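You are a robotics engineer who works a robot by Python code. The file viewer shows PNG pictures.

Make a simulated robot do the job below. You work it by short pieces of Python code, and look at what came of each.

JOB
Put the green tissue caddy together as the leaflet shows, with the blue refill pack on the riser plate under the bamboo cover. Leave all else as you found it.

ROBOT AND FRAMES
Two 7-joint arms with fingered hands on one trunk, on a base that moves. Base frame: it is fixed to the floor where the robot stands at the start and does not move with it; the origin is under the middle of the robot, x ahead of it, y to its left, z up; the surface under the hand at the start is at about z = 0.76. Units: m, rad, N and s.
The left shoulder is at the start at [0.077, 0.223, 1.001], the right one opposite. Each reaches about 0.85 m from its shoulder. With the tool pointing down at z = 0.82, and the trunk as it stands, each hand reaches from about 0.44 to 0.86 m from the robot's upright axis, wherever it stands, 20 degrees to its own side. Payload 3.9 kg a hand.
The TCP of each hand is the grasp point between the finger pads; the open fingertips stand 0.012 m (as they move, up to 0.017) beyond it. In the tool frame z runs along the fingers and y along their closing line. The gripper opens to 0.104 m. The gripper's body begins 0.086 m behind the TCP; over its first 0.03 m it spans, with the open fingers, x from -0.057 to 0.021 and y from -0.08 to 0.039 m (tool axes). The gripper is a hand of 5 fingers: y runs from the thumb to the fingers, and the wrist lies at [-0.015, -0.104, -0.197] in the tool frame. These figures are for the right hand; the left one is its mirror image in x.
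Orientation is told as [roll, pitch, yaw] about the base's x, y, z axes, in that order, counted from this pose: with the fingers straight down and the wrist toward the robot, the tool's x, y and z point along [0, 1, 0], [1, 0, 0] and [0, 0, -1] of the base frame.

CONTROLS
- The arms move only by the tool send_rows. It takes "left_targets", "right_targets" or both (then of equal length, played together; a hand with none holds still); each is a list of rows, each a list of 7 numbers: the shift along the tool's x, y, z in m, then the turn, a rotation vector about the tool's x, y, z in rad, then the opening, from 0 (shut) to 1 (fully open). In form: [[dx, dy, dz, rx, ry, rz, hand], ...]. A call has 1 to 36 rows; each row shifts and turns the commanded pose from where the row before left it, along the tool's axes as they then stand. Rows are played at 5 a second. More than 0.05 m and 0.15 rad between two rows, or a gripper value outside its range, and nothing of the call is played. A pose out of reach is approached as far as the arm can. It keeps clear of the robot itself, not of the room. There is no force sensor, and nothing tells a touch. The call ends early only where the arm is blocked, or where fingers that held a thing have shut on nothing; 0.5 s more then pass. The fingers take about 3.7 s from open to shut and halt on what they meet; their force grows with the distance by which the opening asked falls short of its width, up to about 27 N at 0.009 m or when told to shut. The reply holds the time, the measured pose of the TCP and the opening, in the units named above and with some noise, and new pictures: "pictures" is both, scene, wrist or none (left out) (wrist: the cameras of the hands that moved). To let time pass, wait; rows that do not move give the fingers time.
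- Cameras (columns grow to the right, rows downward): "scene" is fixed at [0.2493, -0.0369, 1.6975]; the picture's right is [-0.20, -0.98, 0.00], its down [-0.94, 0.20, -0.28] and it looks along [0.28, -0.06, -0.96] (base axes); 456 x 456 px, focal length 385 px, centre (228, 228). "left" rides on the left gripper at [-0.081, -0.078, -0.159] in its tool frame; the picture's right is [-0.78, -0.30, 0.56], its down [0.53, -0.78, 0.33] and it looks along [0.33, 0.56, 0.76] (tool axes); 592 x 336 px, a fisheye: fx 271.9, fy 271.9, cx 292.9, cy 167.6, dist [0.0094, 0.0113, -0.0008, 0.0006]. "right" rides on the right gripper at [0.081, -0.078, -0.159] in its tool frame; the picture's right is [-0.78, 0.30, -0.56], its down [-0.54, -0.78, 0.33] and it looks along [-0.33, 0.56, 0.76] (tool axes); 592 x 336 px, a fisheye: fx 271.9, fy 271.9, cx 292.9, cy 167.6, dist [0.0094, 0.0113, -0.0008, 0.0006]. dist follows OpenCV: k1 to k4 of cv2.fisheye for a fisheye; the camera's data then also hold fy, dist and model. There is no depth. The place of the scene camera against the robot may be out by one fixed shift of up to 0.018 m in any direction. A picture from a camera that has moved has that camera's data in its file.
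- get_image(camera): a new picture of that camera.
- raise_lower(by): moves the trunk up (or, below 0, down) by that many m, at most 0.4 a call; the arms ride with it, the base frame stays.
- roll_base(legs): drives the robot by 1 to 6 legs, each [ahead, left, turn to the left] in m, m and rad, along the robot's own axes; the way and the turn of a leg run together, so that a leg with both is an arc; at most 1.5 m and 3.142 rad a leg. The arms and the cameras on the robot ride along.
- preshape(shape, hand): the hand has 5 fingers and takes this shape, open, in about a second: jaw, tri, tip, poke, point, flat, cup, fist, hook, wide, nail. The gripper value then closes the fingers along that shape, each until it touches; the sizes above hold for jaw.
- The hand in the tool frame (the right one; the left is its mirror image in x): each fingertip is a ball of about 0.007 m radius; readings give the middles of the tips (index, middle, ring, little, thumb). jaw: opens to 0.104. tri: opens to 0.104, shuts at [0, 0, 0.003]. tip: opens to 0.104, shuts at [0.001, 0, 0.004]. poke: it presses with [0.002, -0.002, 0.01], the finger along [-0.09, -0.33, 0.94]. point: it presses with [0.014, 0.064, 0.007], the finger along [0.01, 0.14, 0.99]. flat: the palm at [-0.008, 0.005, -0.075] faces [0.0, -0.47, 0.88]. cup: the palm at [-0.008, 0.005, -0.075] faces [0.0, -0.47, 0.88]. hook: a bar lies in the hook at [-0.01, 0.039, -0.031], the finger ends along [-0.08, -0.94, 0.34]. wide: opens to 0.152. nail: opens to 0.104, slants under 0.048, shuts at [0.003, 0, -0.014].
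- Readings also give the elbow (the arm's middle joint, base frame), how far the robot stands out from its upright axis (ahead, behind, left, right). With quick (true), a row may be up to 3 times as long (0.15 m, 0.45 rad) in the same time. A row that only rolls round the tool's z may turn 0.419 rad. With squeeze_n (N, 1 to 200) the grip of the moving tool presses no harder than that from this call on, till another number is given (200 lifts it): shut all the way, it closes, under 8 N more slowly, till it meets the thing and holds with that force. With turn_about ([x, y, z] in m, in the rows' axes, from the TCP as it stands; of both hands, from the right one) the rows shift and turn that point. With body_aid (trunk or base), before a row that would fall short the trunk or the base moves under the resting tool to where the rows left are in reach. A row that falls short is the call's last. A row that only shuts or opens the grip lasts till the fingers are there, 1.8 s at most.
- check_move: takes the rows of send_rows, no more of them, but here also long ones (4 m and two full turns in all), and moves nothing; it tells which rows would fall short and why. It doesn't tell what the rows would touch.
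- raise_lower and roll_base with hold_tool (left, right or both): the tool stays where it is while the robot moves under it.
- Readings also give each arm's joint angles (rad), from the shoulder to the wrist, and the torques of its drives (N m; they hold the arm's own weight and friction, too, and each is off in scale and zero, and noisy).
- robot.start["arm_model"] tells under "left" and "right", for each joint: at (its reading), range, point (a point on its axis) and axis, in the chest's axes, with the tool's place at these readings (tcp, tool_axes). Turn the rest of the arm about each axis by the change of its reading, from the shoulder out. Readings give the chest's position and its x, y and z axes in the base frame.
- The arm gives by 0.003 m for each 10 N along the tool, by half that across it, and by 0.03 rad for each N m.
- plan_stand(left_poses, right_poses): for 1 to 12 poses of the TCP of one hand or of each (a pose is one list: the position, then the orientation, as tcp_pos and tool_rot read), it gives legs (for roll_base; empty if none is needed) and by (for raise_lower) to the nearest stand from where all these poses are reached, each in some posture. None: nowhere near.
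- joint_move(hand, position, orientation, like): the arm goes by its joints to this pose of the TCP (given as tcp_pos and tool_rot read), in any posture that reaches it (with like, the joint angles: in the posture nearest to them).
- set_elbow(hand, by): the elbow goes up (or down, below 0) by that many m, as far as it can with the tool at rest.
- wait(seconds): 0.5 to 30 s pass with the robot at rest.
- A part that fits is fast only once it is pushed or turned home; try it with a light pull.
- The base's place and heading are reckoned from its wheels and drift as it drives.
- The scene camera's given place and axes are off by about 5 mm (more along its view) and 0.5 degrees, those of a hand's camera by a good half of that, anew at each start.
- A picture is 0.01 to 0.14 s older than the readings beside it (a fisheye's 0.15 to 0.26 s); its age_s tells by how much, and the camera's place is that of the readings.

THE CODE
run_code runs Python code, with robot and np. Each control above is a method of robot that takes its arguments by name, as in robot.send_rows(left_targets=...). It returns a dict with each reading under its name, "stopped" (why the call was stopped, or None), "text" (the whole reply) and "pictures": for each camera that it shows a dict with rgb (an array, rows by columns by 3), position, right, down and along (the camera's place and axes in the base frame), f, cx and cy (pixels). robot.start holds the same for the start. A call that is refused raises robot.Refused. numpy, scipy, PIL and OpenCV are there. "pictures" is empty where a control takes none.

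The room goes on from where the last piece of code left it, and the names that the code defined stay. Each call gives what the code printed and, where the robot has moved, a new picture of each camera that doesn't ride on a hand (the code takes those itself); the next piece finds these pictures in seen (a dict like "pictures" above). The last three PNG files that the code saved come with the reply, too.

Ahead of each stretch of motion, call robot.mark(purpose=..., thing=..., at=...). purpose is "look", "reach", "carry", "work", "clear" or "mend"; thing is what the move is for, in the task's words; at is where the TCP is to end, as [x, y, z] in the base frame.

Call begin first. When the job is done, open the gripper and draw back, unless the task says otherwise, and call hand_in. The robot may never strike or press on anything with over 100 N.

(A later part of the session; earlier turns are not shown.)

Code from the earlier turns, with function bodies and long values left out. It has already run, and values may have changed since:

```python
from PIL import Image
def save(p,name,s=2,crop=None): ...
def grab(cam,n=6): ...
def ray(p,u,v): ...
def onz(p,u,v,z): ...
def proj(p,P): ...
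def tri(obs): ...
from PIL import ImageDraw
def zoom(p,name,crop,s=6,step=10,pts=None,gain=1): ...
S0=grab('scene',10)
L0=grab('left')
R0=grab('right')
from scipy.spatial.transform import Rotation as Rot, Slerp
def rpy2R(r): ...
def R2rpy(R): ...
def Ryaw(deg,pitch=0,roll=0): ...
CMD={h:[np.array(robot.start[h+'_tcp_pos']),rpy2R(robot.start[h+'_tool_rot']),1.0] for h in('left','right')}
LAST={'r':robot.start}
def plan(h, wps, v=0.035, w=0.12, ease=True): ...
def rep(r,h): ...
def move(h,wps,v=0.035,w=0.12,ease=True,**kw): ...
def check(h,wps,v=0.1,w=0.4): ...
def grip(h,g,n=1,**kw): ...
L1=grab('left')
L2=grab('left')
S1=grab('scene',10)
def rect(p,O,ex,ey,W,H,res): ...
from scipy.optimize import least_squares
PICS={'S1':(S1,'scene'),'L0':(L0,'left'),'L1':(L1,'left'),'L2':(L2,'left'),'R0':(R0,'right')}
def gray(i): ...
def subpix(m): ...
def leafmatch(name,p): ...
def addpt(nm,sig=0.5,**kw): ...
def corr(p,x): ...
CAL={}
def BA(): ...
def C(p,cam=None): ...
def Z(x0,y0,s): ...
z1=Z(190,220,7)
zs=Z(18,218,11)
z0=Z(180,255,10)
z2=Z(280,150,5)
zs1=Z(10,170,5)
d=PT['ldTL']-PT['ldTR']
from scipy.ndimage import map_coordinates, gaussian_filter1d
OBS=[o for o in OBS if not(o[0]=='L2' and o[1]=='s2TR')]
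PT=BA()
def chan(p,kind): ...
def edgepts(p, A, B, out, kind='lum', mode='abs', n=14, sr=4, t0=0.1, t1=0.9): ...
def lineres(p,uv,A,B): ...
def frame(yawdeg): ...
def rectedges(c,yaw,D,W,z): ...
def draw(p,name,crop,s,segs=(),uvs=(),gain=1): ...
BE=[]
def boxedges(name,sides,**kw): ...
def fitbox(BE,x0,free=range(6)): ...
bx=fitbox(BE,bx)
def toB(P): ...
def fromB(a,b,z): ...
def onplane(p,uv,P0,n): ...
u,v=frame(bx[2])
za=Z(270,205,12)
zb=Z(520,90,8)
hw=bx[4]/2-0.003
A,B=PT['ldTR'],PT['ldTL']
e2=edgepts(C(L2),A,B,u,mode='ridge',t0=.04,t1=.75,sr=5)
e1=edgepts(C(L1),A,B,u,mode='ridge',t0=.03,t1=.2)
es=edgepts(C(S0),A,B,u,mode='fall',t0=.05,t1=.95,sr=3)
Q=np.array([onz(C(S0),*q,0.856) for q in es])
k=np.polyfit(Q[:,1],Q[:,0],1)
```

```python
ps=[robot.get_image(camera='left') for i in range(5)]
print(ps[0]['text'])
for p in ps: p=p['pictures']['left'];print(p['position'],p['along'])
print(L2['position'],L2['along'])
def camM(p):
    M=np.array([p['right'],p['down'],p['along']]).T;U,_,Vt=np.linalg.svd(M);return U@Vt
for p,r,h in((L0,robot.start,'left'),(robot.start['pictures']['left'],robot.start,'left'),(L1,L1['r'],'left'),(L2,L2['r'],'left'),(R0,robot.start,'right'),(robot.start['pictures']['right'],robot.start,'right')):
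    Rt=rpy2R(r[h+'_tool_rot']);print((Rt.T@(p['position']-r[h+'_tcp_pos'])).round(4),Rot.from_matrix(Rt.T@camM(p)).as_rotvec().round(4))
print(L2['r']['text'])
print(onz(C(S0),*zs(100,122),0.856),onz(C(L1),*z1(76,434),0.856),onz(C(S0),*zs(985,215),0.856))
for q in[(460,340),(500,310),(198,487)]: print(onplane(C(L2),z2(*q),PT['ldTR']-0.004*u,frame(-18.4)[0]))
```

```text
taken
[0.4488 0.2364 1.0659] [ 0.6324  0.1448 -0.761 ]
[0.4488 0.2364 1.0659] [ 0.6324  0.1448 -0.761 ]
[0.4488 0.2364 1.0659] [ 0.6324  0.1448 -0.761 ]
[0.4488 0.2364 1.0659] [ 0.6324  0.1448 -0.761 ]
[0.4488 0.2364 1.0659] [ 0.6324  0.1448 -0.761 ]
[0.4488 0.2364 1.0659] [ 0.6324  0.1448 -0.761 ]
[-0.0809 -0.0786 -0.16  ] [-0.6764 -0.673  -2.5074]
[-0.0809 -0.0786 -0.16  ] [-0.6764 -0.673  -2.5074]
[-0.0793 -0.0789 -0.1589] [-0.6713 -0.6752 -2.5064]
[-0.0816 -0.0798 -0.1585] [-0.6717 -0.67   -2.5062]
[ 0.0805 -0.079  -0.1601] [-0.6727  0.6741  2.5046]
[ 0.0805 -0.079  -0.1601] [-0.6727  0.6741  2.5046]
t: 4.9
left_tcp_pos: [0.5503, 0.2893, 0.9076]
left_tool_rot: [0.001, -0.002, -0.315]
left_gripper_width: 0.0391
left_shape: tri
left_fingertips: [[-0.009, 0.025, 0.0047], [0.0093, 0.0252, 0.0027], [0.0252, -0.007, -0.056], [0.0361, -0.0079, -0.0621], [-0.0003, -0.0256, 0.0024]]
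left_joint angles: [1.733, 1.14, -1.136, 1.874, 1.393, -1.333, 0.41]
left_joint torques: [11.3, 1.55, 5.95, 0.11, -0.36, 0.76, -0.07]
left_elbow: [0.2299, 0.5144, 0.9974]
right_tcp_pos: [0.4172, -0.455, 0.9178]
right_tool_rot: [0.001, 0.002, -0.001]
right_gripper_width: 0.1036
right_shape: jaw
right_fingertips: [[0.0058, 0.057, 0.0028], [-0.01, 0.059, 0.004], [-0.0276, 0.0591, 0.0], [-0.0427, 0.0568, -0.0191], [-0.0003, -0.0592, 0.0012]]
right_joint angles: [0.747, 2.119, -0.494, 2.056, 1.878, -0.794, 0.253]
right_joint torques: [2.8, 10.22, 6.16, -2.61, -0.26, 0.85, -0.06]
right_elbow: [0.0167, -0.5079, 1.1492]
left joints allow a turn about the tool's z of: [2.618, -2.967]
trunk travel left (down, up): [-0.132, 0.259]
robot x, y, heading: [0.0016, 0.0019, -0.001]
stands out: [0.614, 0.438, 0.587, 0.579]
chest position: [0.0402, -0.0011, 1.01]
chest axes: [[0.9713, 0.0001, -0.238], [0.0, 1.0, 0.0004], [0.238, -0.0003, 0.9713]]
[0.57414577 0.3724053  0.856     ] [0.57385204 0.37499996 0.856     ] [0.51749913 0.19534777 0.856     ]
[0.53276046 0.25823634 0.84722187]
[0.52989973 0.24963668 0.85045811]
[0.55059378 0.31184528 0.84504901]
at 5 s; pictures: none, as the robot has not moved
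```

```python
MNT={'left':(np.array([-0.0808,-0.0785,-0.1593]),Rot.from_rotvec([-0.673,-0.673,-2.5063]).as_matrix()),'right':(np.array([0.0808,-0.0785,-0.1593]),Rot.from_rotvec([-0.673,0.673,2.5063]).as_matrix())}
def tool(p,h='left'):
    Rt=camM(p)@MNT[h][1].T;return p['position']-Rt@MNT[h][0],Rt
def shot(name,h='left',n=4):
    p=grab(h,n);PICS[name]=(p,h);globals()[name]=p
    if h!='scene':
        t,Rt=tool(p,h);p['r']=LAST['r'];print(name,'tcp',t.round(4),'rpy',np.degrees(R2rpy(Rt)).round(2),'err mm',((t-CMD[h][0])*1000).round(1),'deg',np.degrees(Rot.from_matrix(Rt@CMD[h][1].T).as_rotvec()).round(2))
    return p
for p in(L0,L1,L2): t,Rt=tool(p);print(t.round(4),np.degrees(R2rpy(Rt)).round(2))
robot.mark(purpose='reach',thing='long divider',at=[0.5457,0.284,0.842])
move('left',[([0.5455,0.2835,0.841],Ryaw(-18.4),0.22)],v=0.025)
shot('L3');save(L3,'a.png');print(LAST['r']['left_fingertips'])
t,Rt=tool(L3)
zoom(C(L3),'b.png',(220,90,500,300),5,pts=[t+Rt@np.array(f) for f in LAST['r']['left_fingertips']]+[t,PT['ldTR']])
```

```text
[0.4758 0.0277 0.9403] [0.1  0.07 0.13]
[0.511  0.1616 0.9362] [-0.03 -0.3  -8.74]
[0.5485 0.289  0.9066] [  0.05   0.02 -18.09]
left t 6.3 pos [0.5451, 0.2848, 0.8418] rot [  0.   -0.1 -18.5] w 0.0258 err mm [-0.4  1.3  0.8] stopped None
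   q [1.593, 1.178, -1.175, 1.943, 1.295, -1.194, 0.447] tau [11.72, 3.27, 6.04, 0.24, -0.21, 0.76, -0.13] elbow [0.2184, 0.5187, 0.9758]
L3 tcp [0.5445 0.2849 0.843 ] rpy [  0.11   0.05 -18.48] err mm [-1.   1.4  2. ] deg [ 0.12  0.01 -0.08]
[[-0.0083, 0.0176, 0.003], [0.009, 0.0188, 0.0023], [0.0252, -0.007, -0.056], [0.0357, -0.0071, -0.0627], [-0.0015, -0.0147, 0.0018]]
at 6 s; pictures: scene, a.png, b.png
```

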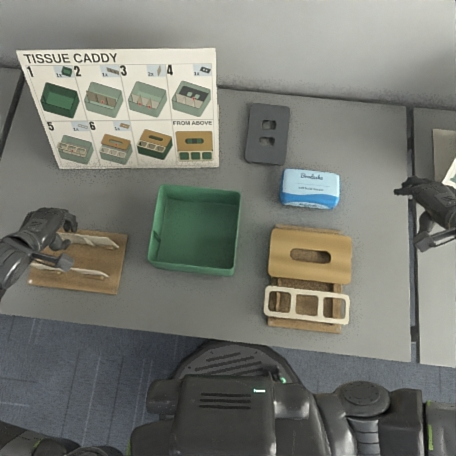

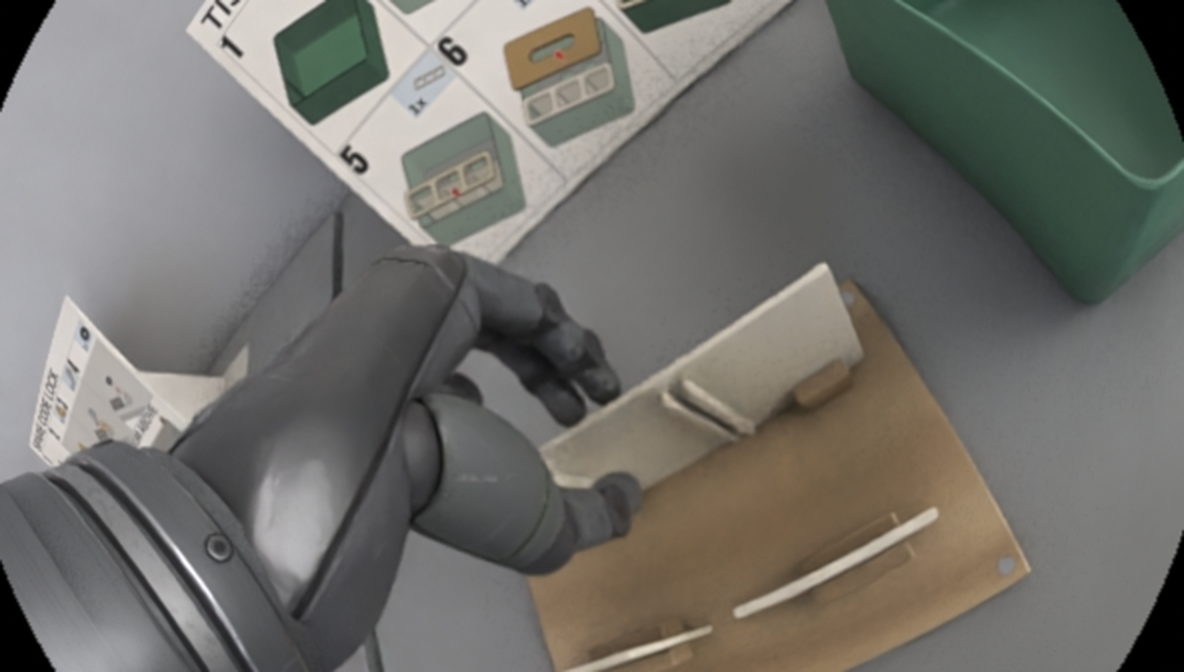

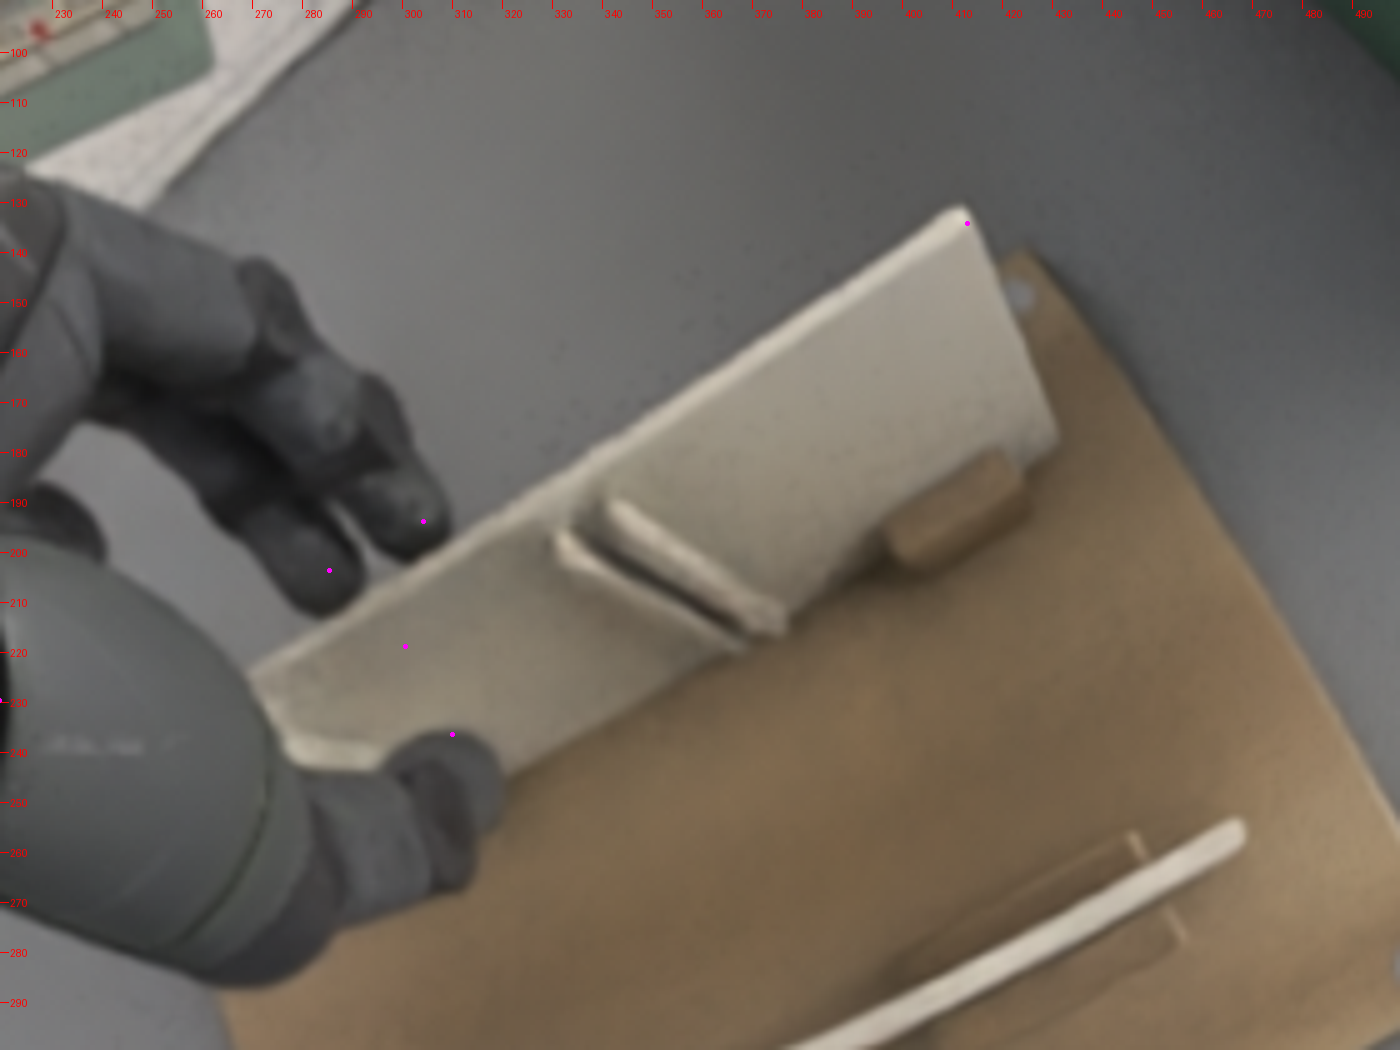

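```python
import time
shot('L3')
grip('left',0.0,2,squeeze_n=20)
time.sleep(0.5)
shot('L4');t,Rt=tool(L4)
zoom(C(L3),'a.png',(220,90,500,300),5,pts=[t,PT['ldTR']])
zoom(C(L4),'b.png',(220,90,500,300),5,pts=[t+Rt@np.array(f) for f in LAST['r']['left_fingertips']]+[t,PT['ldTR']])
```

```text
L3 tcp [0.5445 0.2849 0.843 ] rpy [  0.11   0.05 -18.48] err mm [-1.   1.4  2. ] deg [ 0.12  0.01 -0.08]
left t 7.8 pos [0.5454, 0.2846, 0.8416] rot [ -0.1  -0.1 -18.5] w 0.0003 err mm [-0.1  1.1  0.6] stopped None
   q [1.593, 1.18, -1.175, 1.943, 1.295, -1.192, 0.447] tau [11.68, 3.54, 6.45, 0.57, -0.21, 0.62, -0.13] elbow [0.2184, 0.5187, 0.9758]
   tips [[-0.0076, 0.0071, 0.0037], [0.0079, 0.0068, 0.0026], [0.0249, -0.0069, -0.059], [0.0359, -0.0083, -0.0653], [0.0001, -0.0057, 0.0023]]
L4 tcp [0.5448 0.2847 0.8428] rpy [ 9.000e-02  1.000e-02 -1.848e+01] err mm [-0.7  1.2  1.8] deg [ 0.09 -0.02 -0.08]
at 8 s; pictures: scene, a.png, b.png
```

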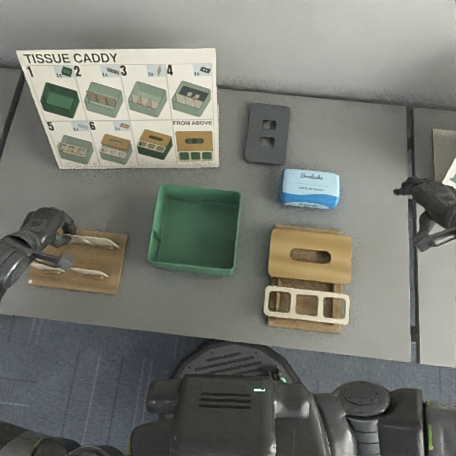

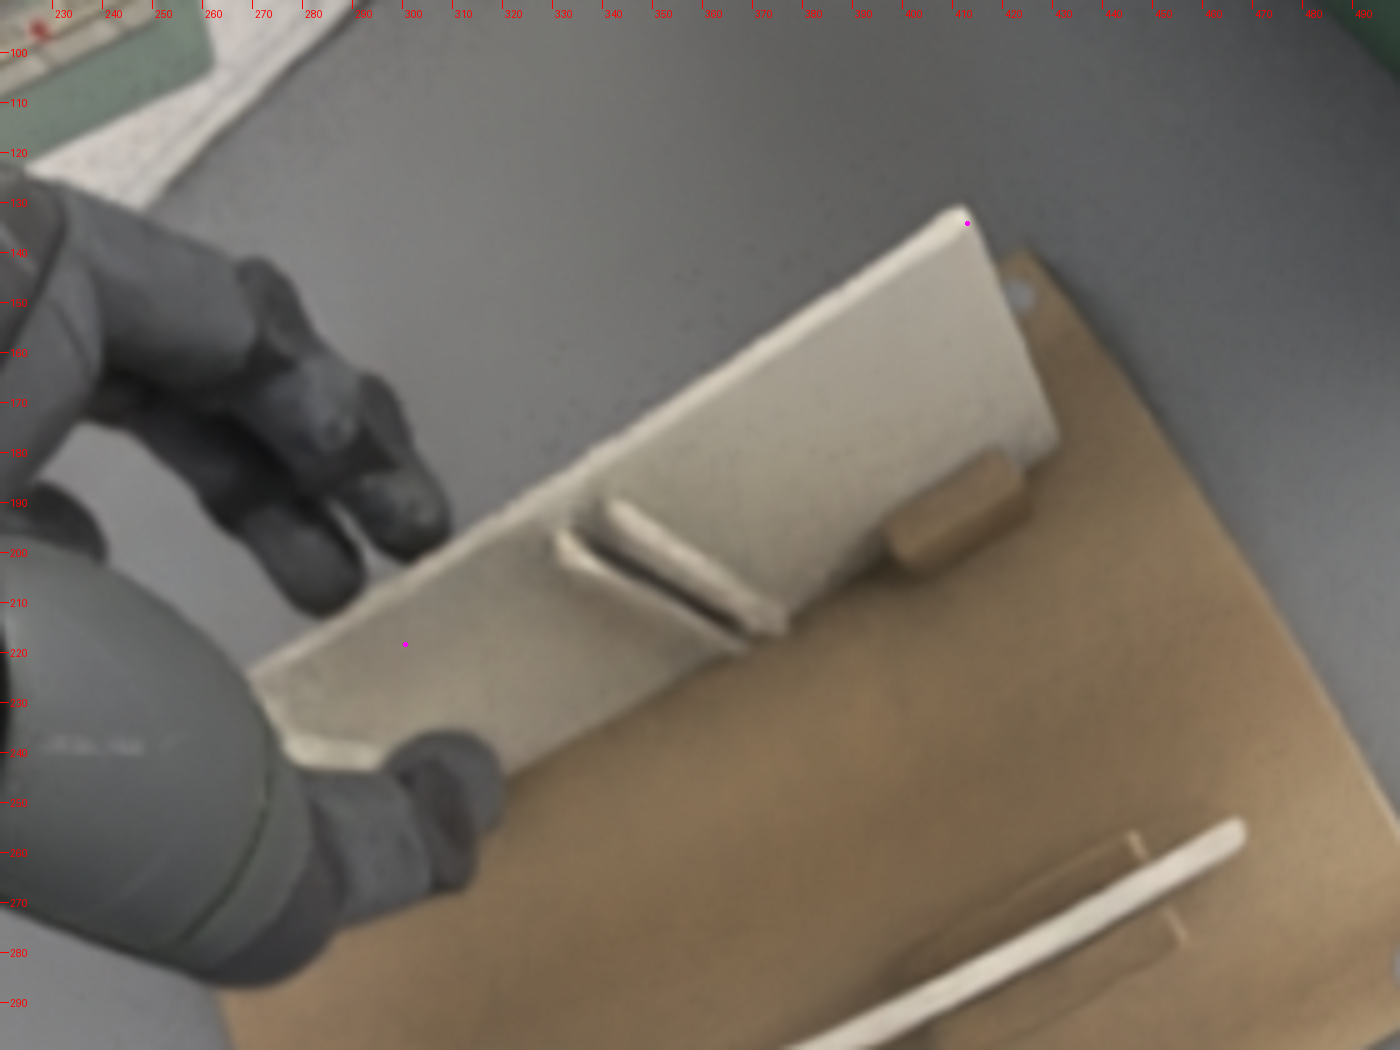

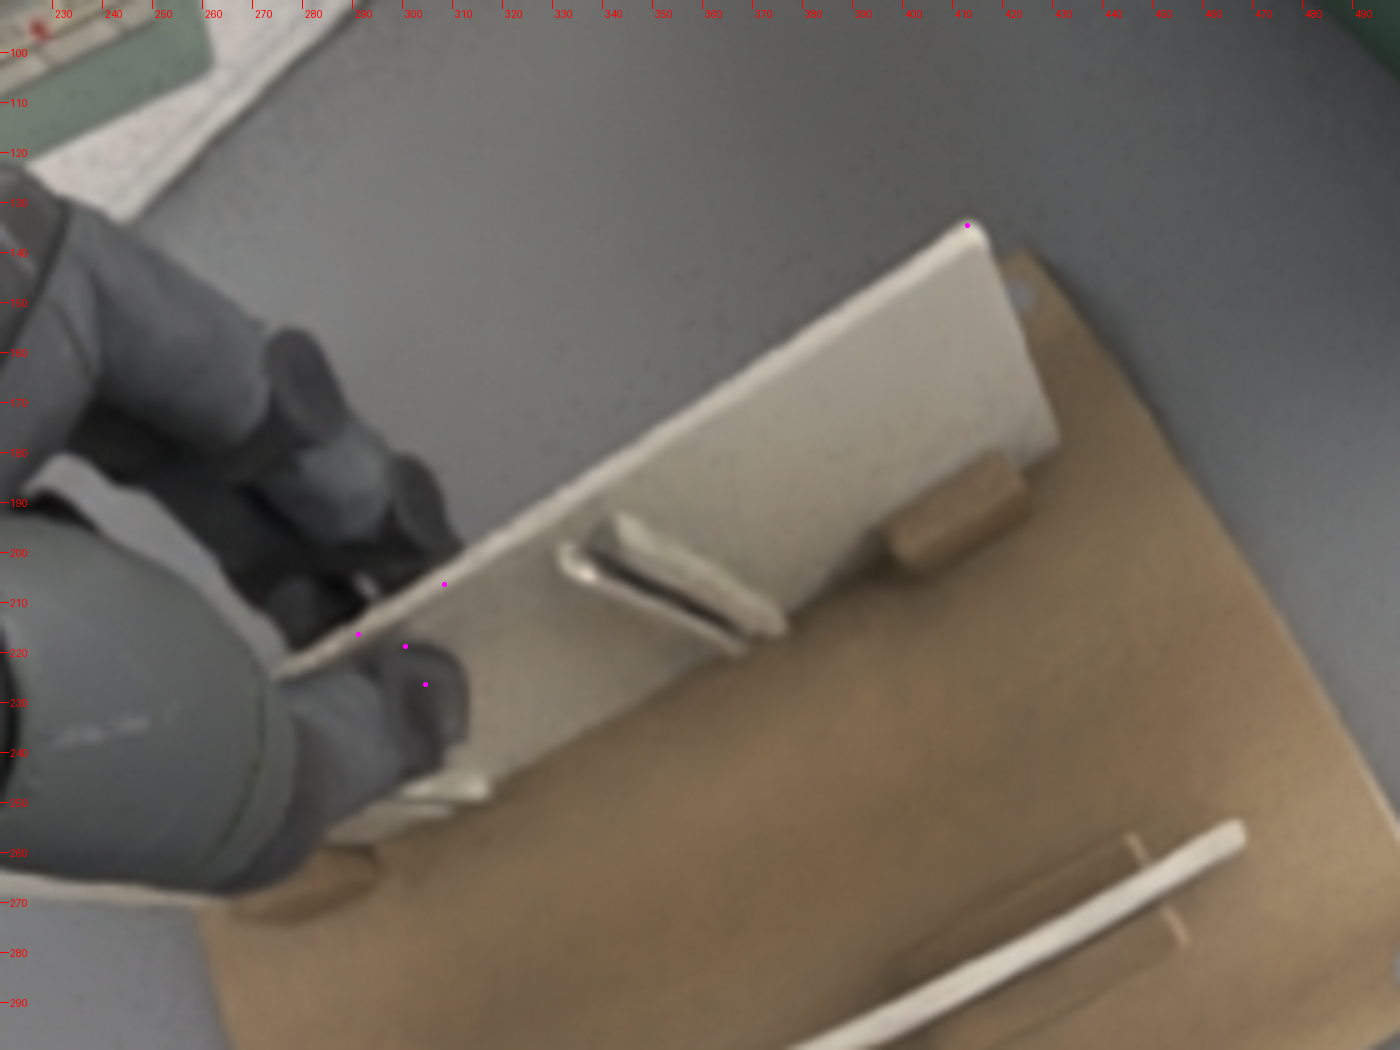

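```python
z3=Z(220,90,5)
leafmatch('L3',C(L3))
addpt('rackFR',L3=z3(1018,297));addpt('ldTR',L3=z3(964,212));addpt('ldBR',L3=z3(1057,436));addpt('s1TR',L3=z3(1243,830));addpt('s1TL',L3=(367.3,306.2));addpt('rackNR',L3=(502.6,282.3))
PT=BA()
for k,v_ in PT.items():
    if k[0] in 'lsr': print(k,v_.round(4),[(o[0],(proj(C(*PICS[o[0]]),v_)-o[2]).round(1).tolist()) for o in OBS if o[1]==k])
tg=fromB(-0.0253,0,0.938)
robot.mark(purpose='carry',thing='long divider',at=[*tg[:2].round(4),0.836])
p=CMD['left'][0]
move('left',[(p+[0,0,0.035],None,None),(p+[-0.002,-0.008,0.075],None,None),(p+[-0.011,-0.05,0.1],None,None),(tg,Ryaw(-17.6),None)],v=0.028)
time.sleep(0.5);shot('L5');shot('S5','scene');save(L5,'a.png');zoom(S5,'b.png',(120,170,260,300),7)
```

```text
L3 18
scene [-6.1 12.7 -1.3  4.4 -2.5 -1.8] [3.  3.9 2.7 4.  2.8 2.4]
left [-1.5 -0.5 -0.2  4.1 -5.2 -0.8] [1.7 1.6 1.7 2.6 2.3 2.4]
right [ 0.6  1.5  1.4 -2.6  1.1 -0.5] [1.7 1.8 1.8 3.9 3.7 3.6]
rms 0.4376971919943733
{'S1': [-0.0, 0.0, -0.0, 0.1, -0.0, -0.0], 'L0': [-0.8, 0.6, -0.0, -0.7, -0.5, 0.6], 'L1': [0.9, -1.8, 0.2, 1.1, 0.3, -0.3], 'L2': [-0.0, 0.1, 0.7, -1.3, -0.4, -3.5], 'R0': [0.0, 0.1, 0.1, -0.1, 0.1, -0.0], 'L3': [-0.2, 0.7, -0.9, 1.2, 0.3, 2.2], 'L4': [0.0, -0.0, 0.0, -0.0, -0.0, 0.0]}
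scrFL [ 0.4862 -0.2053  0.7734] [('S1', [0.8, 0.3]), ('L0', [-0.4, 0.9]), ('R0', [0.1, -0.1]), ('L1', [-0.2, -1.0])]
rackNR [0.4114 0.2193 0.7708] [('S1', [0.0, 0.0]), ('L2', [0.0, -0.7]), ('L0', [-0.3, 0.9]), ('L3', [-0.2, 0.5])]
ldTR [0.5156 0.1937 0.8573] [('L1', [-0.3, -1.1]), ('S1', [0.5, 0.5]), ('L2', [-0.2, -0.7]), ('L3', [0.4, 0.8])]
ldTL [0.5733 0.3714 0.8578] [('L1', [0.2, -0.6]), ('S1', [-0.0, 0.1])]
ldBR [0.5145 0.1943 0.775 ] [('L1', [1.0, -0.4]), ('S1', [-1.2, 0.1]), ('L2', [0.0, -0.9]), ('L3', [0.0, 0.3])]
rackFR [0.5379 0.1771 0.7716] [('L1', [0.3, -0.7]), ('L2', [-0.6, 0.3]), ('L3', [0.5, -0.1])]
s1TR [0.4466 0.2263 0.8429] [('L1', [1.7, -1.2]), ('L2', [0.1, -0.7]), ('L0', [-1.9, 0.5]), ('S1', [0.3, -0.0]), ('L3', [-0.2, 1.1])]
s1TL [0.4673 0.2875 0.8442] [('L1', [0.6, -0.4]), ('L2', [0.8, -0.3]), ('L0', [-0.3, -0.7]), ('S1', [0.3, -0.3]), ('L3', [-0.8, 0.8])]
s1BR [0.4464 0.2256 0.7716] [('L1', [0.4, -0.8]), ('L0', [-0.5, 0.0]), ('S1', [0.0, 0.6])]
s2TR [0.4798 0.3265 0.839 ] [('L1', [0.3, -0.6]), ('S1', [-0.0, 0.0])]
s2TL [0.4998 0.3873 0.8431] [('L1', [0.3, -0.4]), ('S1', [-0.1, -0.3])]
left t 11.4 pos [0.4782, 0.0028, 0.9389] rot [ -0.1   0.2 -17.4] w 0.0 err mm [-3.5 -0.2  0.9] stopped None
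   q [1.925, 0.419, -1.237, 1.991, 1.208, -1.665, 1.201] tau [13.92, 1.13, 5.68, -0.85, -0.76, 0.44, -0.09] elbow [0.3807, 0.3393, 1.0428]
L5 tcp [0.4786 0.002  0.9398] rpy [ -0.14   0.18 -17.38] err mm [-3.1 -1.   1.8] deg [-0.08  0.22  0.22]
at 11 s; pictures: scene, a.png, b.png
```

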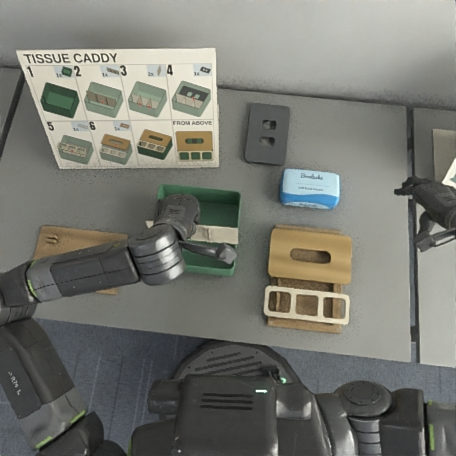

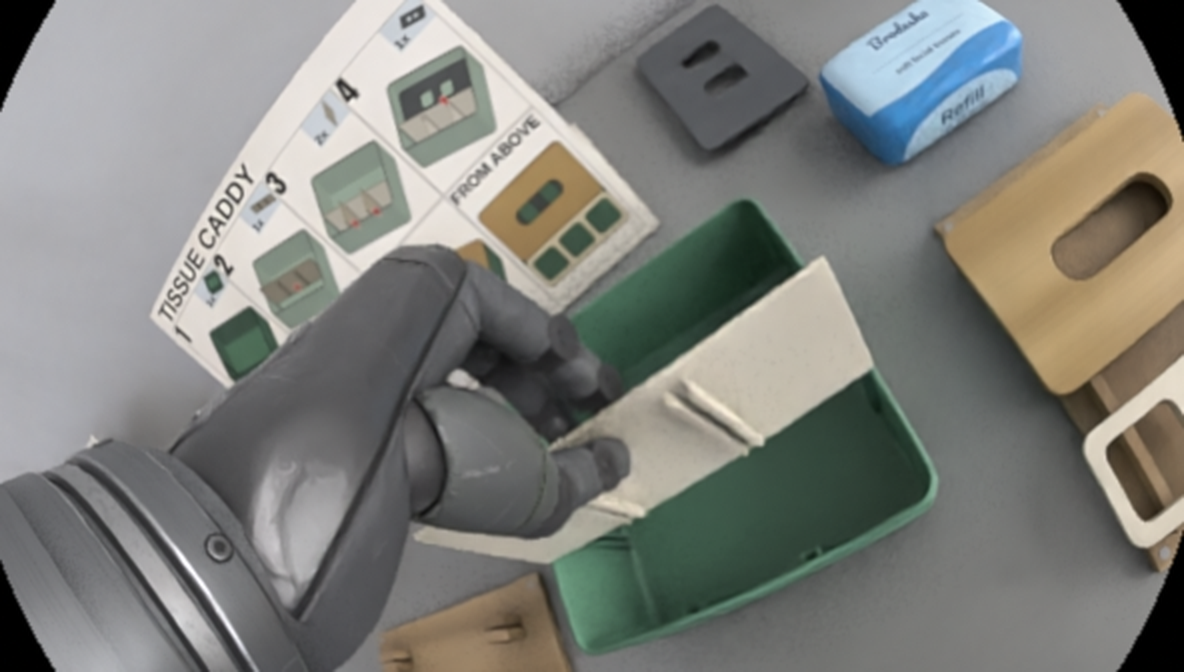

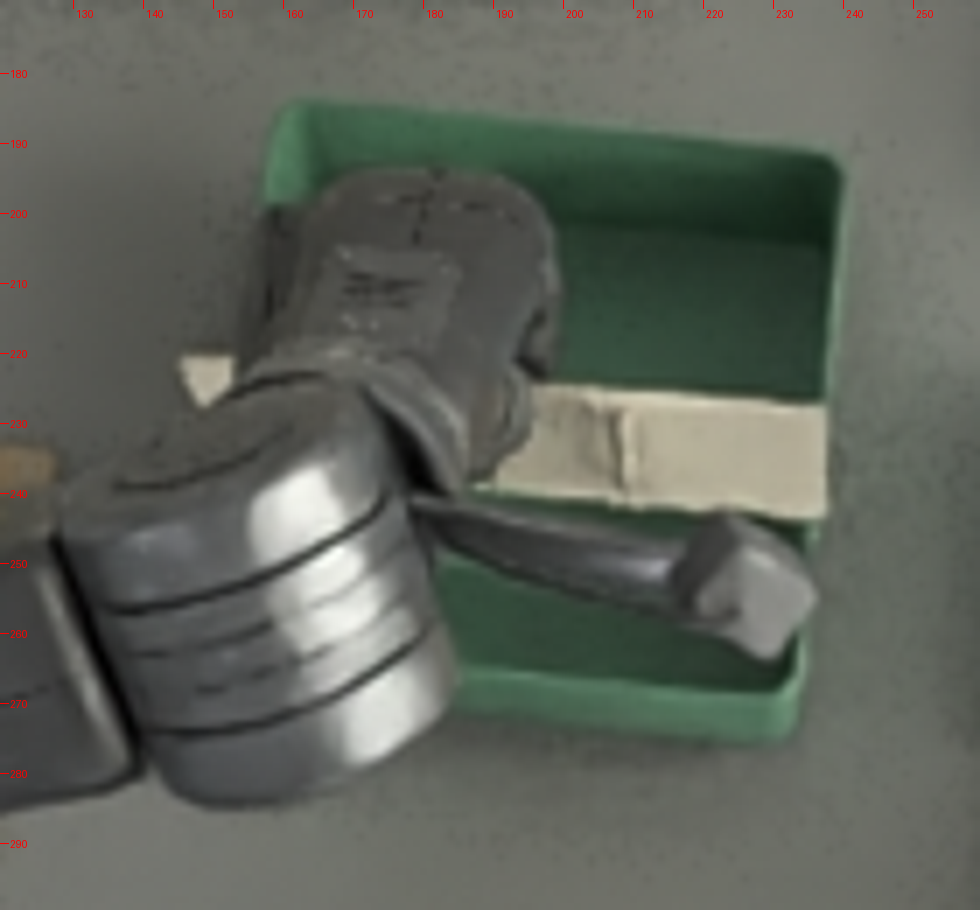

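```python
zoom(L5,'a.png',(380,90,490,270),6)
zoom(L5,'b.png',(195,210,345,336),8)
zoom(L5,'c.png',(300,0,592,170),4.5)
```

```text
at 11 s; pictures: a.png, b.png, c.png
```

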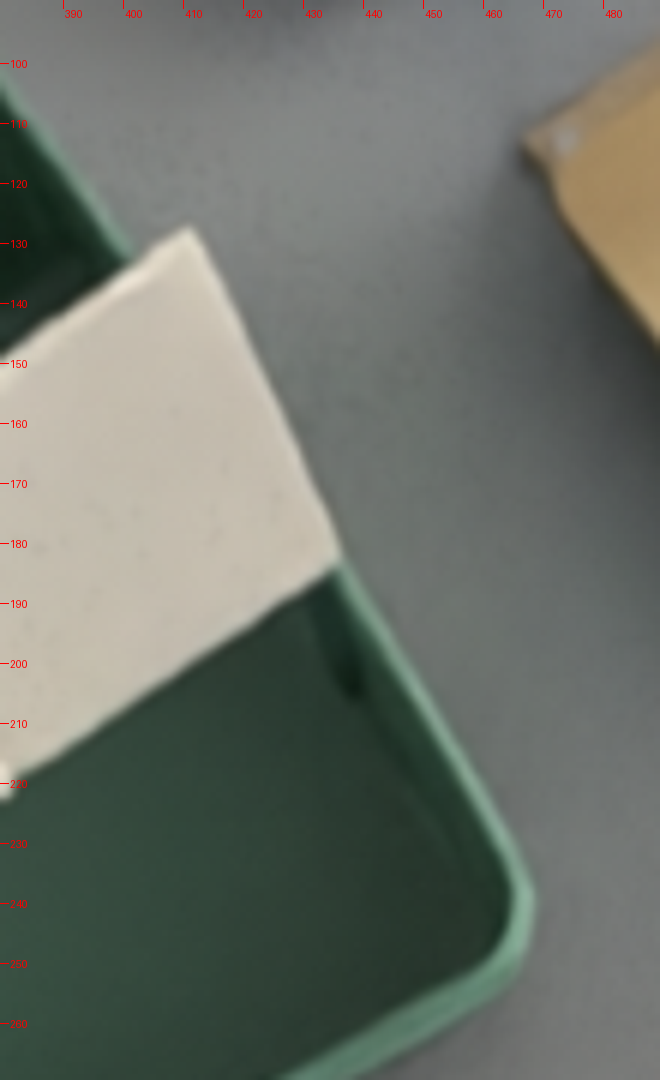

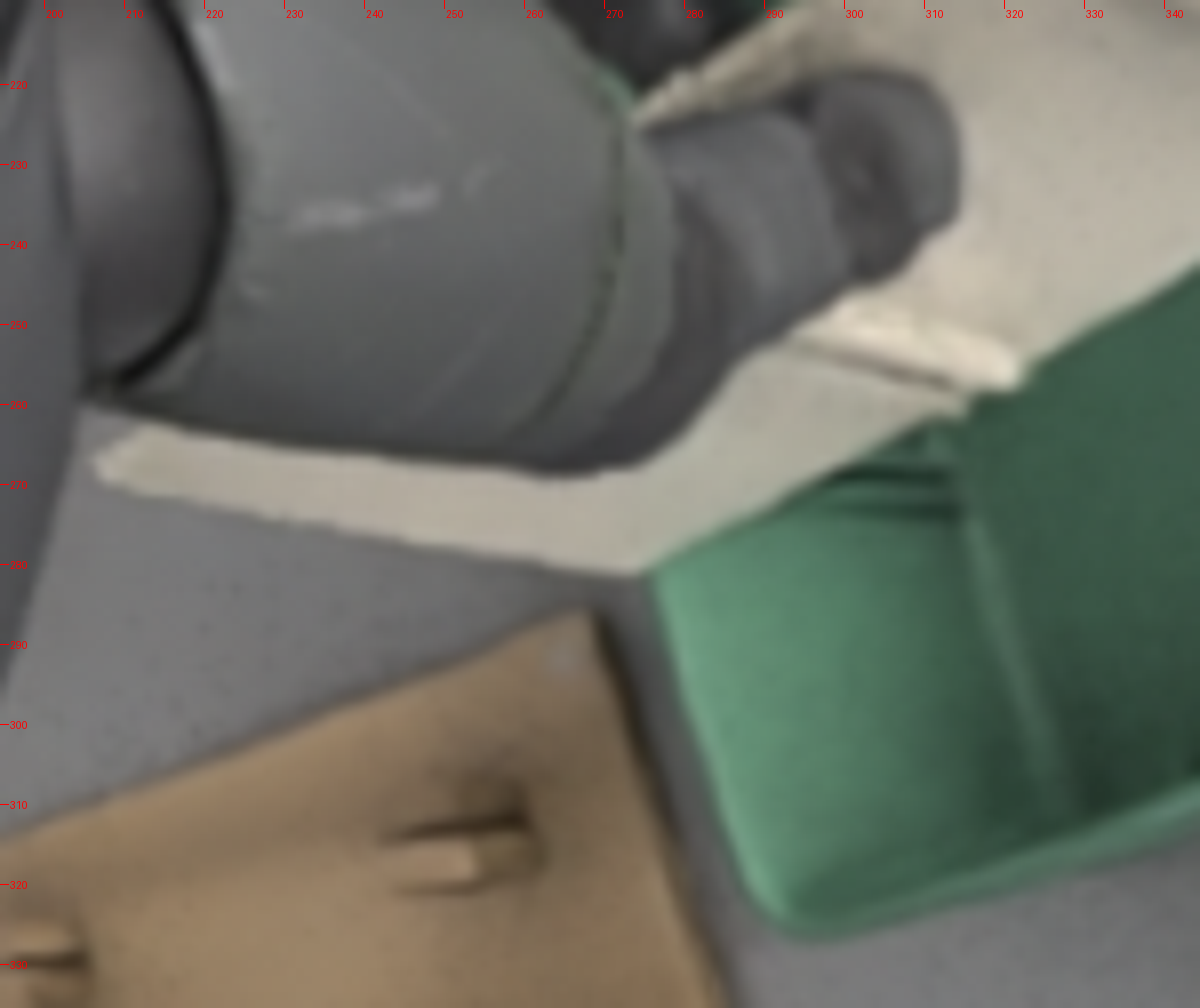

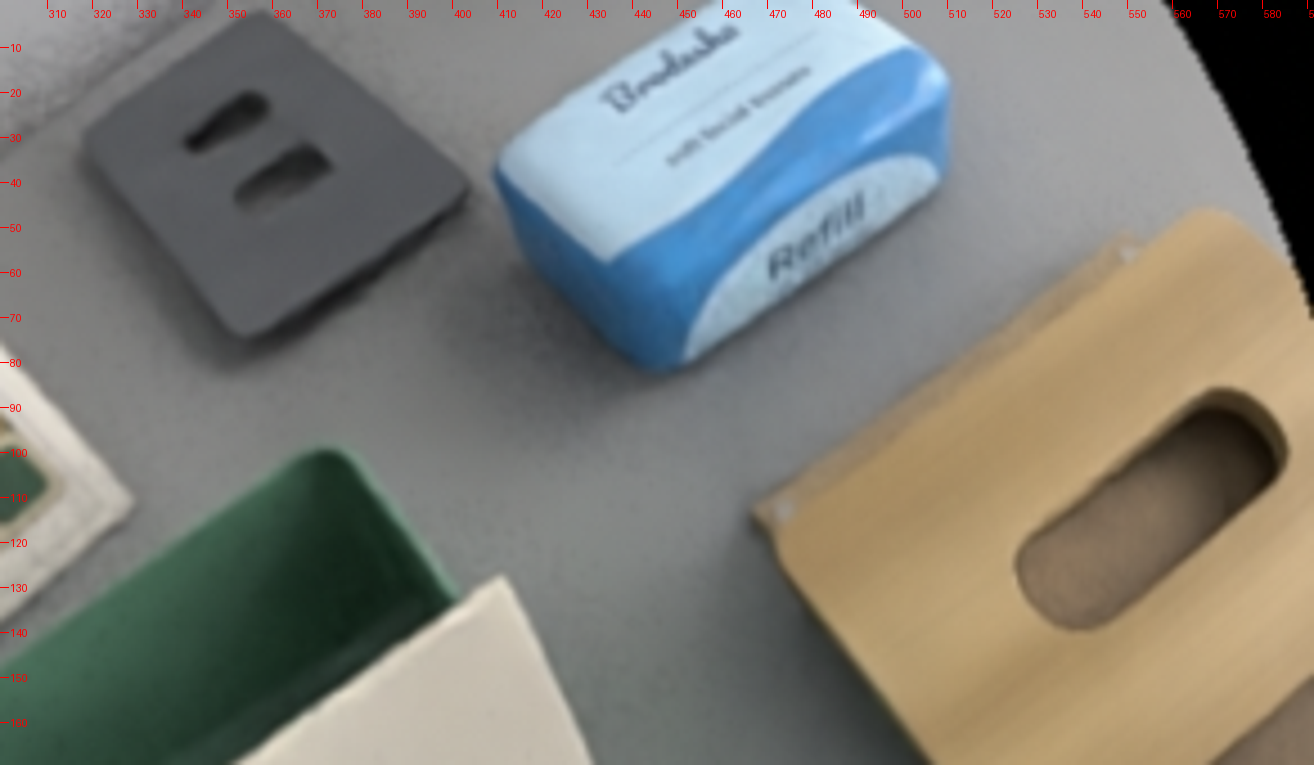

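```python
def rays(p,uv):
    uv=np.asarray(uv,float).reshape(-1,2)
    x=(uv[:,0]-p['cx'])/p['f']; y=(uv[:,1]-p['cy'])/p.get('fy',p['f'])
    if p.get('model')=='fisheye':
        rd=np.hypot(x,y); th=rd.copy(); k=p['dist']
        for i in range(6): th=rd/(1+k[0]*th**2+k[1]*th**4+k[2]*th**6+k[3]*th**8)
        d=np.c_[x/rd*np.sin(th),y/rd*np.sin(th),np.cos(th)]
    else: d=np.c_[x,y,np.ones(len(x))];d/=np.linalg.norm(d,axis=1)[:,None]
    return d@np.array([p['right'],p['down'],p['along']])
def lineres(p,uv,A,B):
    n=np.cross(A-p['position'],B-p['position']);n/=np.linalg.norm(n)
    return rays(p,uv)@n*p['f']
PE={}
def K(name):
    p,cam=PICS[name];return corr(p,CAL[cam]+PE.get(name,0))
def BA():
    global bx
    from collections import Counter
    from scipy.sparse import lil_matrix
    cnt=Counter(o[1] for o in OBS);names=[n for n in cnt if cnt[n]>=2];obs=[o for o in OBS if cnt[o[1]]>=2]
    X0=np.array([tri([(K(o[0]),*o[2]) for o in obs if o[1]==n])[0] for n in names])
    cams=['scene','left','right'];pn=[n for n in PICS if any(o[0]==n for o in obs) or any(b[0]==n for b in BE)]
    sig=np.array([[.011]*3+[.007]*3,[.002]*3+[.004]*3,[.002]*3+[.004]*3]);ps=np.array([.0005]*3+[.0015]*3)
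    G={n:(np.array([names.index(o[1]) for o in obs if o[0]==n],int),np.array([o[2] for o in obs if o[0]==n]),np.array([o[3] for o in obs if o[0]==n])) for n in pn}
    bs=np.array([.001,.001,.3,.001,.001,.001]);m=24+6*len(pn)
    def f(x):
        c=x[:18].reshape(3,6);b=bx+x[18:24]*bs;e=x[24:m].reshape(-1,6);X=X0+x[m:].reshape(-1,3)*.001
        r=[c.ravel(),e.ravel()];E=rectedges(b[:2],*b[2:6])
        for i,n in enumerate(pn):
            p,cam=PICS[n];k=cams.index(cam);idx,uv,s=G[n];q=corr(p,c[k]*sig[k]+e[i]*ps*(cam!='scene'))
            if len(idx): r.append(((proj(q,X[idx])-uv)/s[:,None]).ravel())
            for nn,sd,uv in BE:
                if nn==n and len(uv): r.append(lineres(q,uv,*E[sd][:2])/0.7)
        return np.concatenate(r)
    s=least_squares(f,np.zeros(m+X0.size),loss='soft_l1',f_scale=2.5,max_nfev=8)
    Cv=np.sqrt(np.diag(np.linalg.inv(s.jac.T@s.jac)))
    for k,c in enumerate(cams):
        CAL[c]=s.x[6*k:6*k+6]*sig[k];print(c,(CAL[c]*1000).round(1),(Cv[6*k:6*k+6]*sig[k]*1000).round(1))
    bx=bx+s.x[18:24]*bs
    for i,n in enumerate(pn): PE[n]=s.x[24+6*i:30+6*i]*ps
    print('rms',np.sqrt(np.mean(s.fun**2)),'box',bx.round(4).tolist());print(dict(zip(pn,s.x[24:m].reshape(-1,6).round(1).tolist())))
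    E=rectedges(bx[:2],*bx[2:6]);print([(n,sd,round(float(np.median(lineres(K(n),uv,*E[sd][:2]))),2)) for n,sd,uv in BE if len(uv)])
    return dict(zip(names,X0+s.x[m:].reshape(-1,3)*.001))
np.set_printoptions(suppress=True,linewidth=160)
za=Z(380,90,6);zb=Z(195,210,8);zc=Z(300,0,4.5)
leafmatch('L5',C(L5))
addpt('scrFL',L5=za(566,139));addpt('rackFR',L5=zb(562,661));addpt('B',L5=zc(617,101));addpt('a',L5=zc(729,33));addpt('wb',L5=zc(609,262));addpt('scrFR',L5=zc(1129,256),R0=(150.9,174.1))
boxedges('L5',[('far',.35,.88),('right',.08,.3),('right',.68,.92),('left',.72,.92)])
t0=time.time();PT=BA();print(time.time()-t0)
zs5=Z(120,170,7)
for nm,a,b in[('TR',za(192,230),zs5(828,408)),('BR',za(342,562),zs5(828,518)),('TL',zb(94,468),zs5(178,358))]:
    X,e=tri([(K('L5'),*a),(K('S5'),*b)]);print(nm,toB(X).round(4),e)
```

```text
L5 56
scene [-8.5 10.1 -1.6  2.  -0.1 -3.4] [2.5 3.4 2.5 3.5 2.3 2.1]
left [-2.1 -0.9 -0.3  2.2 -4.   0.8] [1.6 1.4 1.6 2.4 2.3 2.2]
right [ 0.7  0.9  1.3 -1.5  1.5 -0.6] [1.7 1.7 1.7 3.7 3.7 3.4]
rms 0.5523964533640233 box [0.5056, -0.0051, -17.4718, 0.1911, 0.1975, 0.8542]
{'S1': [-0.0, 0.0, 0.0, -0.0, 0.0, -0.0], 'L0': [-0.0, -0.2, -0.5, -0.7, 0.2, -1.4], 'L1': [0.3, -1.2, 0.7, 0.4, 0.6, -1.4], 'L2': [-0.1, -0.0, 0.6, -0.7, 0.1, -2.1], 'R0': [0.1, 0.1, 0.2, -0.1, 0.1, -0.1], 'L3': [-0.0, 0.6, -0.7, 0.7, 0.3, 1.1], 'L5': [-0.4, 0.6, -0.1, 0.6, -1.5, 4.2]}
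[('S1', 'far', 0.29), ('S1', 'left', 0.08), ('S1', 'right', -0.17), ('L0', 'far', -0.01), ('L0', 'left', 0.1), ('L0', 'right', 0.29), ('L0', 'near', -0.12), ('L1', 'far', 0.19), ('L1', 'right', -0.01), ('L2', 'far', 0.24), ('L5', 'far', -0.41), ('L5', 'right', 0.02), ('L5', 'right', -0.17), ('L5', 'left', -0.53)]
6.099039554595947
TR [-0.0275 -0.0969  0.9621] [array([ 1. , -0.2]), array([-0.3, -0.2])]
BR [-0.0294 -0.0997  0.8477] [array([1.7, 0.8]), array([-0.4, -0.7])]
TL [-0.0309  0.0903  0.9557] [array([-0.1, -0.7]), array([-0.1,  0.3])]
at 11 s; pictures: none, as the robot has not moved
```

```python
def plate(x,dims):
    # x: top-middle point, yaw, tilt about its length, roll in its plane (deg). axes: n (normal), l (length), up
    Lh,H,T=dims;M=Rot.from_euler('ZYX',x[3:6],degrees=True).as_matrix();n,l,up=M.T;c=np.array(x[:3])
    TL,TR=c+l*Lh/2,c-l*Lh/2;BL,BR=TL-up*H,TR-up*H
    return {'top':(TR,TL,up),'bot':(BR,BL,-up),'R':(TR,BR,-l),'L':(TL,BL,l)},n*T/2
def sil(p,x,dims,s):
    E,h=plate(x,dims);mid=s.endswith('m');A,B,o=E[s.rstrip('m')]
    if mid: return A,B,o
    sg=np.sign((p['position']-A)@h)*(-1 if (p['position']-A)@o>0 else 1)
    return A+sg*h,B+sg*h,o
def fitplate(x0,dims,spec,fitdims=False,prior=None,it=2,sr=4,fixed=()):
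    x=np.array(x0,float);dims=np.array(dims,float);sc=np.array([.001]*3+[.5]*3+[.001]*3)
    for k in range(it):
        EP=[(n,s,edgepts(K(n),*sil(K(n),x,dims,s),kind=kd,mode=md,t0=a,t1=b,sr=sr if k==0 else 2,n=10)) for n,s,a,b,kd,md in spec]+list(fixed)
        def f(y):
            z=np.r_[x,dims]+y*sc
            r=[lineres(K(n),uv,*sil(K(n),z[:6],z[6:],s)[:2])/.5 for n,s,uv in EP if len(uv)]
            r.append(y[6:]*(np.array([.05,.05,1]) if fitdims else 100))
            if prior: r.append(np.array(prior(z)))
            return np.concatenate(r)
        S_=least_squares(f,np.zeros(9),loss='soft_l1',f_scale=1.5);z=np.r_[x,dims]+S_.x*sc;x,dims=z[:6],z[6:]
    print('pose',x.round(4),'dims',dims.round(4),'sd',(np.sqrt(np.diag(np.linalg.pinv(S_.jac.T@S_.jac)))*sc).round(4))
    print([(n,s,len(uv),round(float(np.median(lineres(K(n),uv,*sil(K(n),x,dims,s)[:2]))),2)) for n,s,uv in EP if len(uv)])
    return x,dims,EP
PICS['S0']=(S0,'scene')
spec=[('L3','top',.05,.55,'blue','fall'),('L3','R',.1,.9,'blue','fall'),('L3','bot',.42,.6,'blue','fall'),('L2','top',.05,.72,'blue','fall'),('L2','R',.3,.9,'blue','fall'),('L2','bot',.42,.6,'blue','fall'),('L1','top',.03,.2,'blue','fall'),('L1','R',.1,.8,'blue','fall'),('L1','L',.08,.4,'red','fall'),('S0','top',.05,.95,'blue','fall'),('S0','R',.1,.8,'blue','fall'),('S0','L',.15,.8,'red','fall')]
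xr,DL,EP=fitplate([0.5455,0.284,0.857,-18.3,0.5,0],[.188,.085,.0025],spec,True)
u,v=frame(bx[2])
x0=[*fromB(-0.028,-0.002,0.955),-17.5,5,0]
spec=[('L5','top',.03,.35,'red','fall'),('L5','R',.1,.8,'red','fall'),('L5','bot',.04,.27,'red','fall'),('L5','bot',.42,.6,'red','fall'),('L5','bot',.75,.95,'red','fall'),('L5','L',.1,.9,'red','fall'),('S5','top',.03,.4,'red','fall'),('S5','top',.95,.97,'red','fall'),('S5','bot',.2,.5,'red','fall'),('S5','R',.2,.8,'red','fall'),('S5','L',.12,.3,'red','fall')]
xh,d2,EP=fitplate(x0,DL,spec,False,it=3)
def showplate(x,dims):
    E,h=plate(x,dims);print('TR',toB(E['top'][0]).round(4),'TL',toB(E['top'][1]).round(4),'BR',toB(E['bot'][0]).round(4),'BL',toB(E['bot'][1]).round(4))
showplate(xh,DL)
xh2,d2,_=fitplate(xh,DL,spec,True);showplate(xh2,d2)
print(toB(tool(L5)[0]))
draw(K('L5'),'a.png',(195,100,480,336),5,[sil(K('L5'),xh,DL,s) for s in('top','bot','R','L')]+list(rectedges(bx[:2],*bx[2:6]).values()),np.vstack([e[2] for e in EP if e[0]=='L5']))
```

```text
pose [  0.5441   0.2819   0.8583 -18.207   -0.2495   0.1707] dims [0.1856 0.0861 0.0032] sd [0.0005 0.0009 0.0006 0.1439 0.3407 0.2514 0.0021 0.002  0.0006]
[('L3', 'top', 10, 0.01), ('L3', 'R', 10, -0.15), ('L3', 'bot', 10, 0.06), ('L2', 'top', 10, 0.08), ('L2', 'R', 10, 0.16), ('L2', 'bot', 10, -0.1), ('L1', 'top', 10, -0.08), ('L1', 'R', 10, -0.01), ('L1', 'L', 10, -0.02), ('S0', 'top', 10, -0.06), ('S0', 'R', 10, -0.19), ('S0', 'L', 10, 0.04)]
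pose [  0.4765  -0.0003   0.9581 -15.5638   5.3302  -0.2277] dims [0.1856 0.0861 0.0032] sd [0.0002 0.0003 0.0005 0.1429 0.1209 0.2665 0.     0.     0.    ]
[('L5', 'top', 10, 0.03), ('L5', 'R', 10, 0.13), ('L5', 'bot', 10, 0.34), ('L5', 'bot', 10, 0.05), ('L5', 'bot', 10, 0.01), ('L5', 'L', 10, 0.0), ('S5', 'top', 10, -0.43), ('S5', 'top', 10, 0.37), ('S5', 'bot', 10, -0.8), ('S5', 'R', 10, -0.54), ('S5', 'L', 10, 0.02)]
TR [-0.026  -0.0969  0.9585] TL [-0.0323  0.0886  0.9578] BR [-0.034  -0.0975  0.8728] BL [-0.0403  0.088   0.8721]
pose [  0.4767  -0.0001   0.9583 -15.6374   5.7958  -0.3791] dims [0.1859 0.0854 0.0027] sd [0.0004 0.0003 0.0011 0.162  0.4416 0.3188 0.0007 0.0017 0.0007]
[('L5', 'top', 10, -0.0), ('L5', 'R', 10, 0.17), ('L5', 'bot', 10, 0.35), ('L5', 'bot', 10, 0.05), ('L5', 'bot', 10, -0.01), ('L5', 'L', 10, 0.02), ('S5', 'top', 10, -0.4), ('S5', 'top', 10, 0.39), ('S5', 'bot', 10, -0.81), ('S5', 'R', 10, -0.54), ('S5', 'L', 10, -0.02)]
TR [-0.026  -0.0968  0.9589] TL [-0.0321  0.089   0.9577] BR [-0.0346 -0.0976  0.8739] BL [-0.0407  0.0882  0.8727]
[-0.02783902 -0.00126849  0.93984788]
at 11 s; pictures: a.png
```

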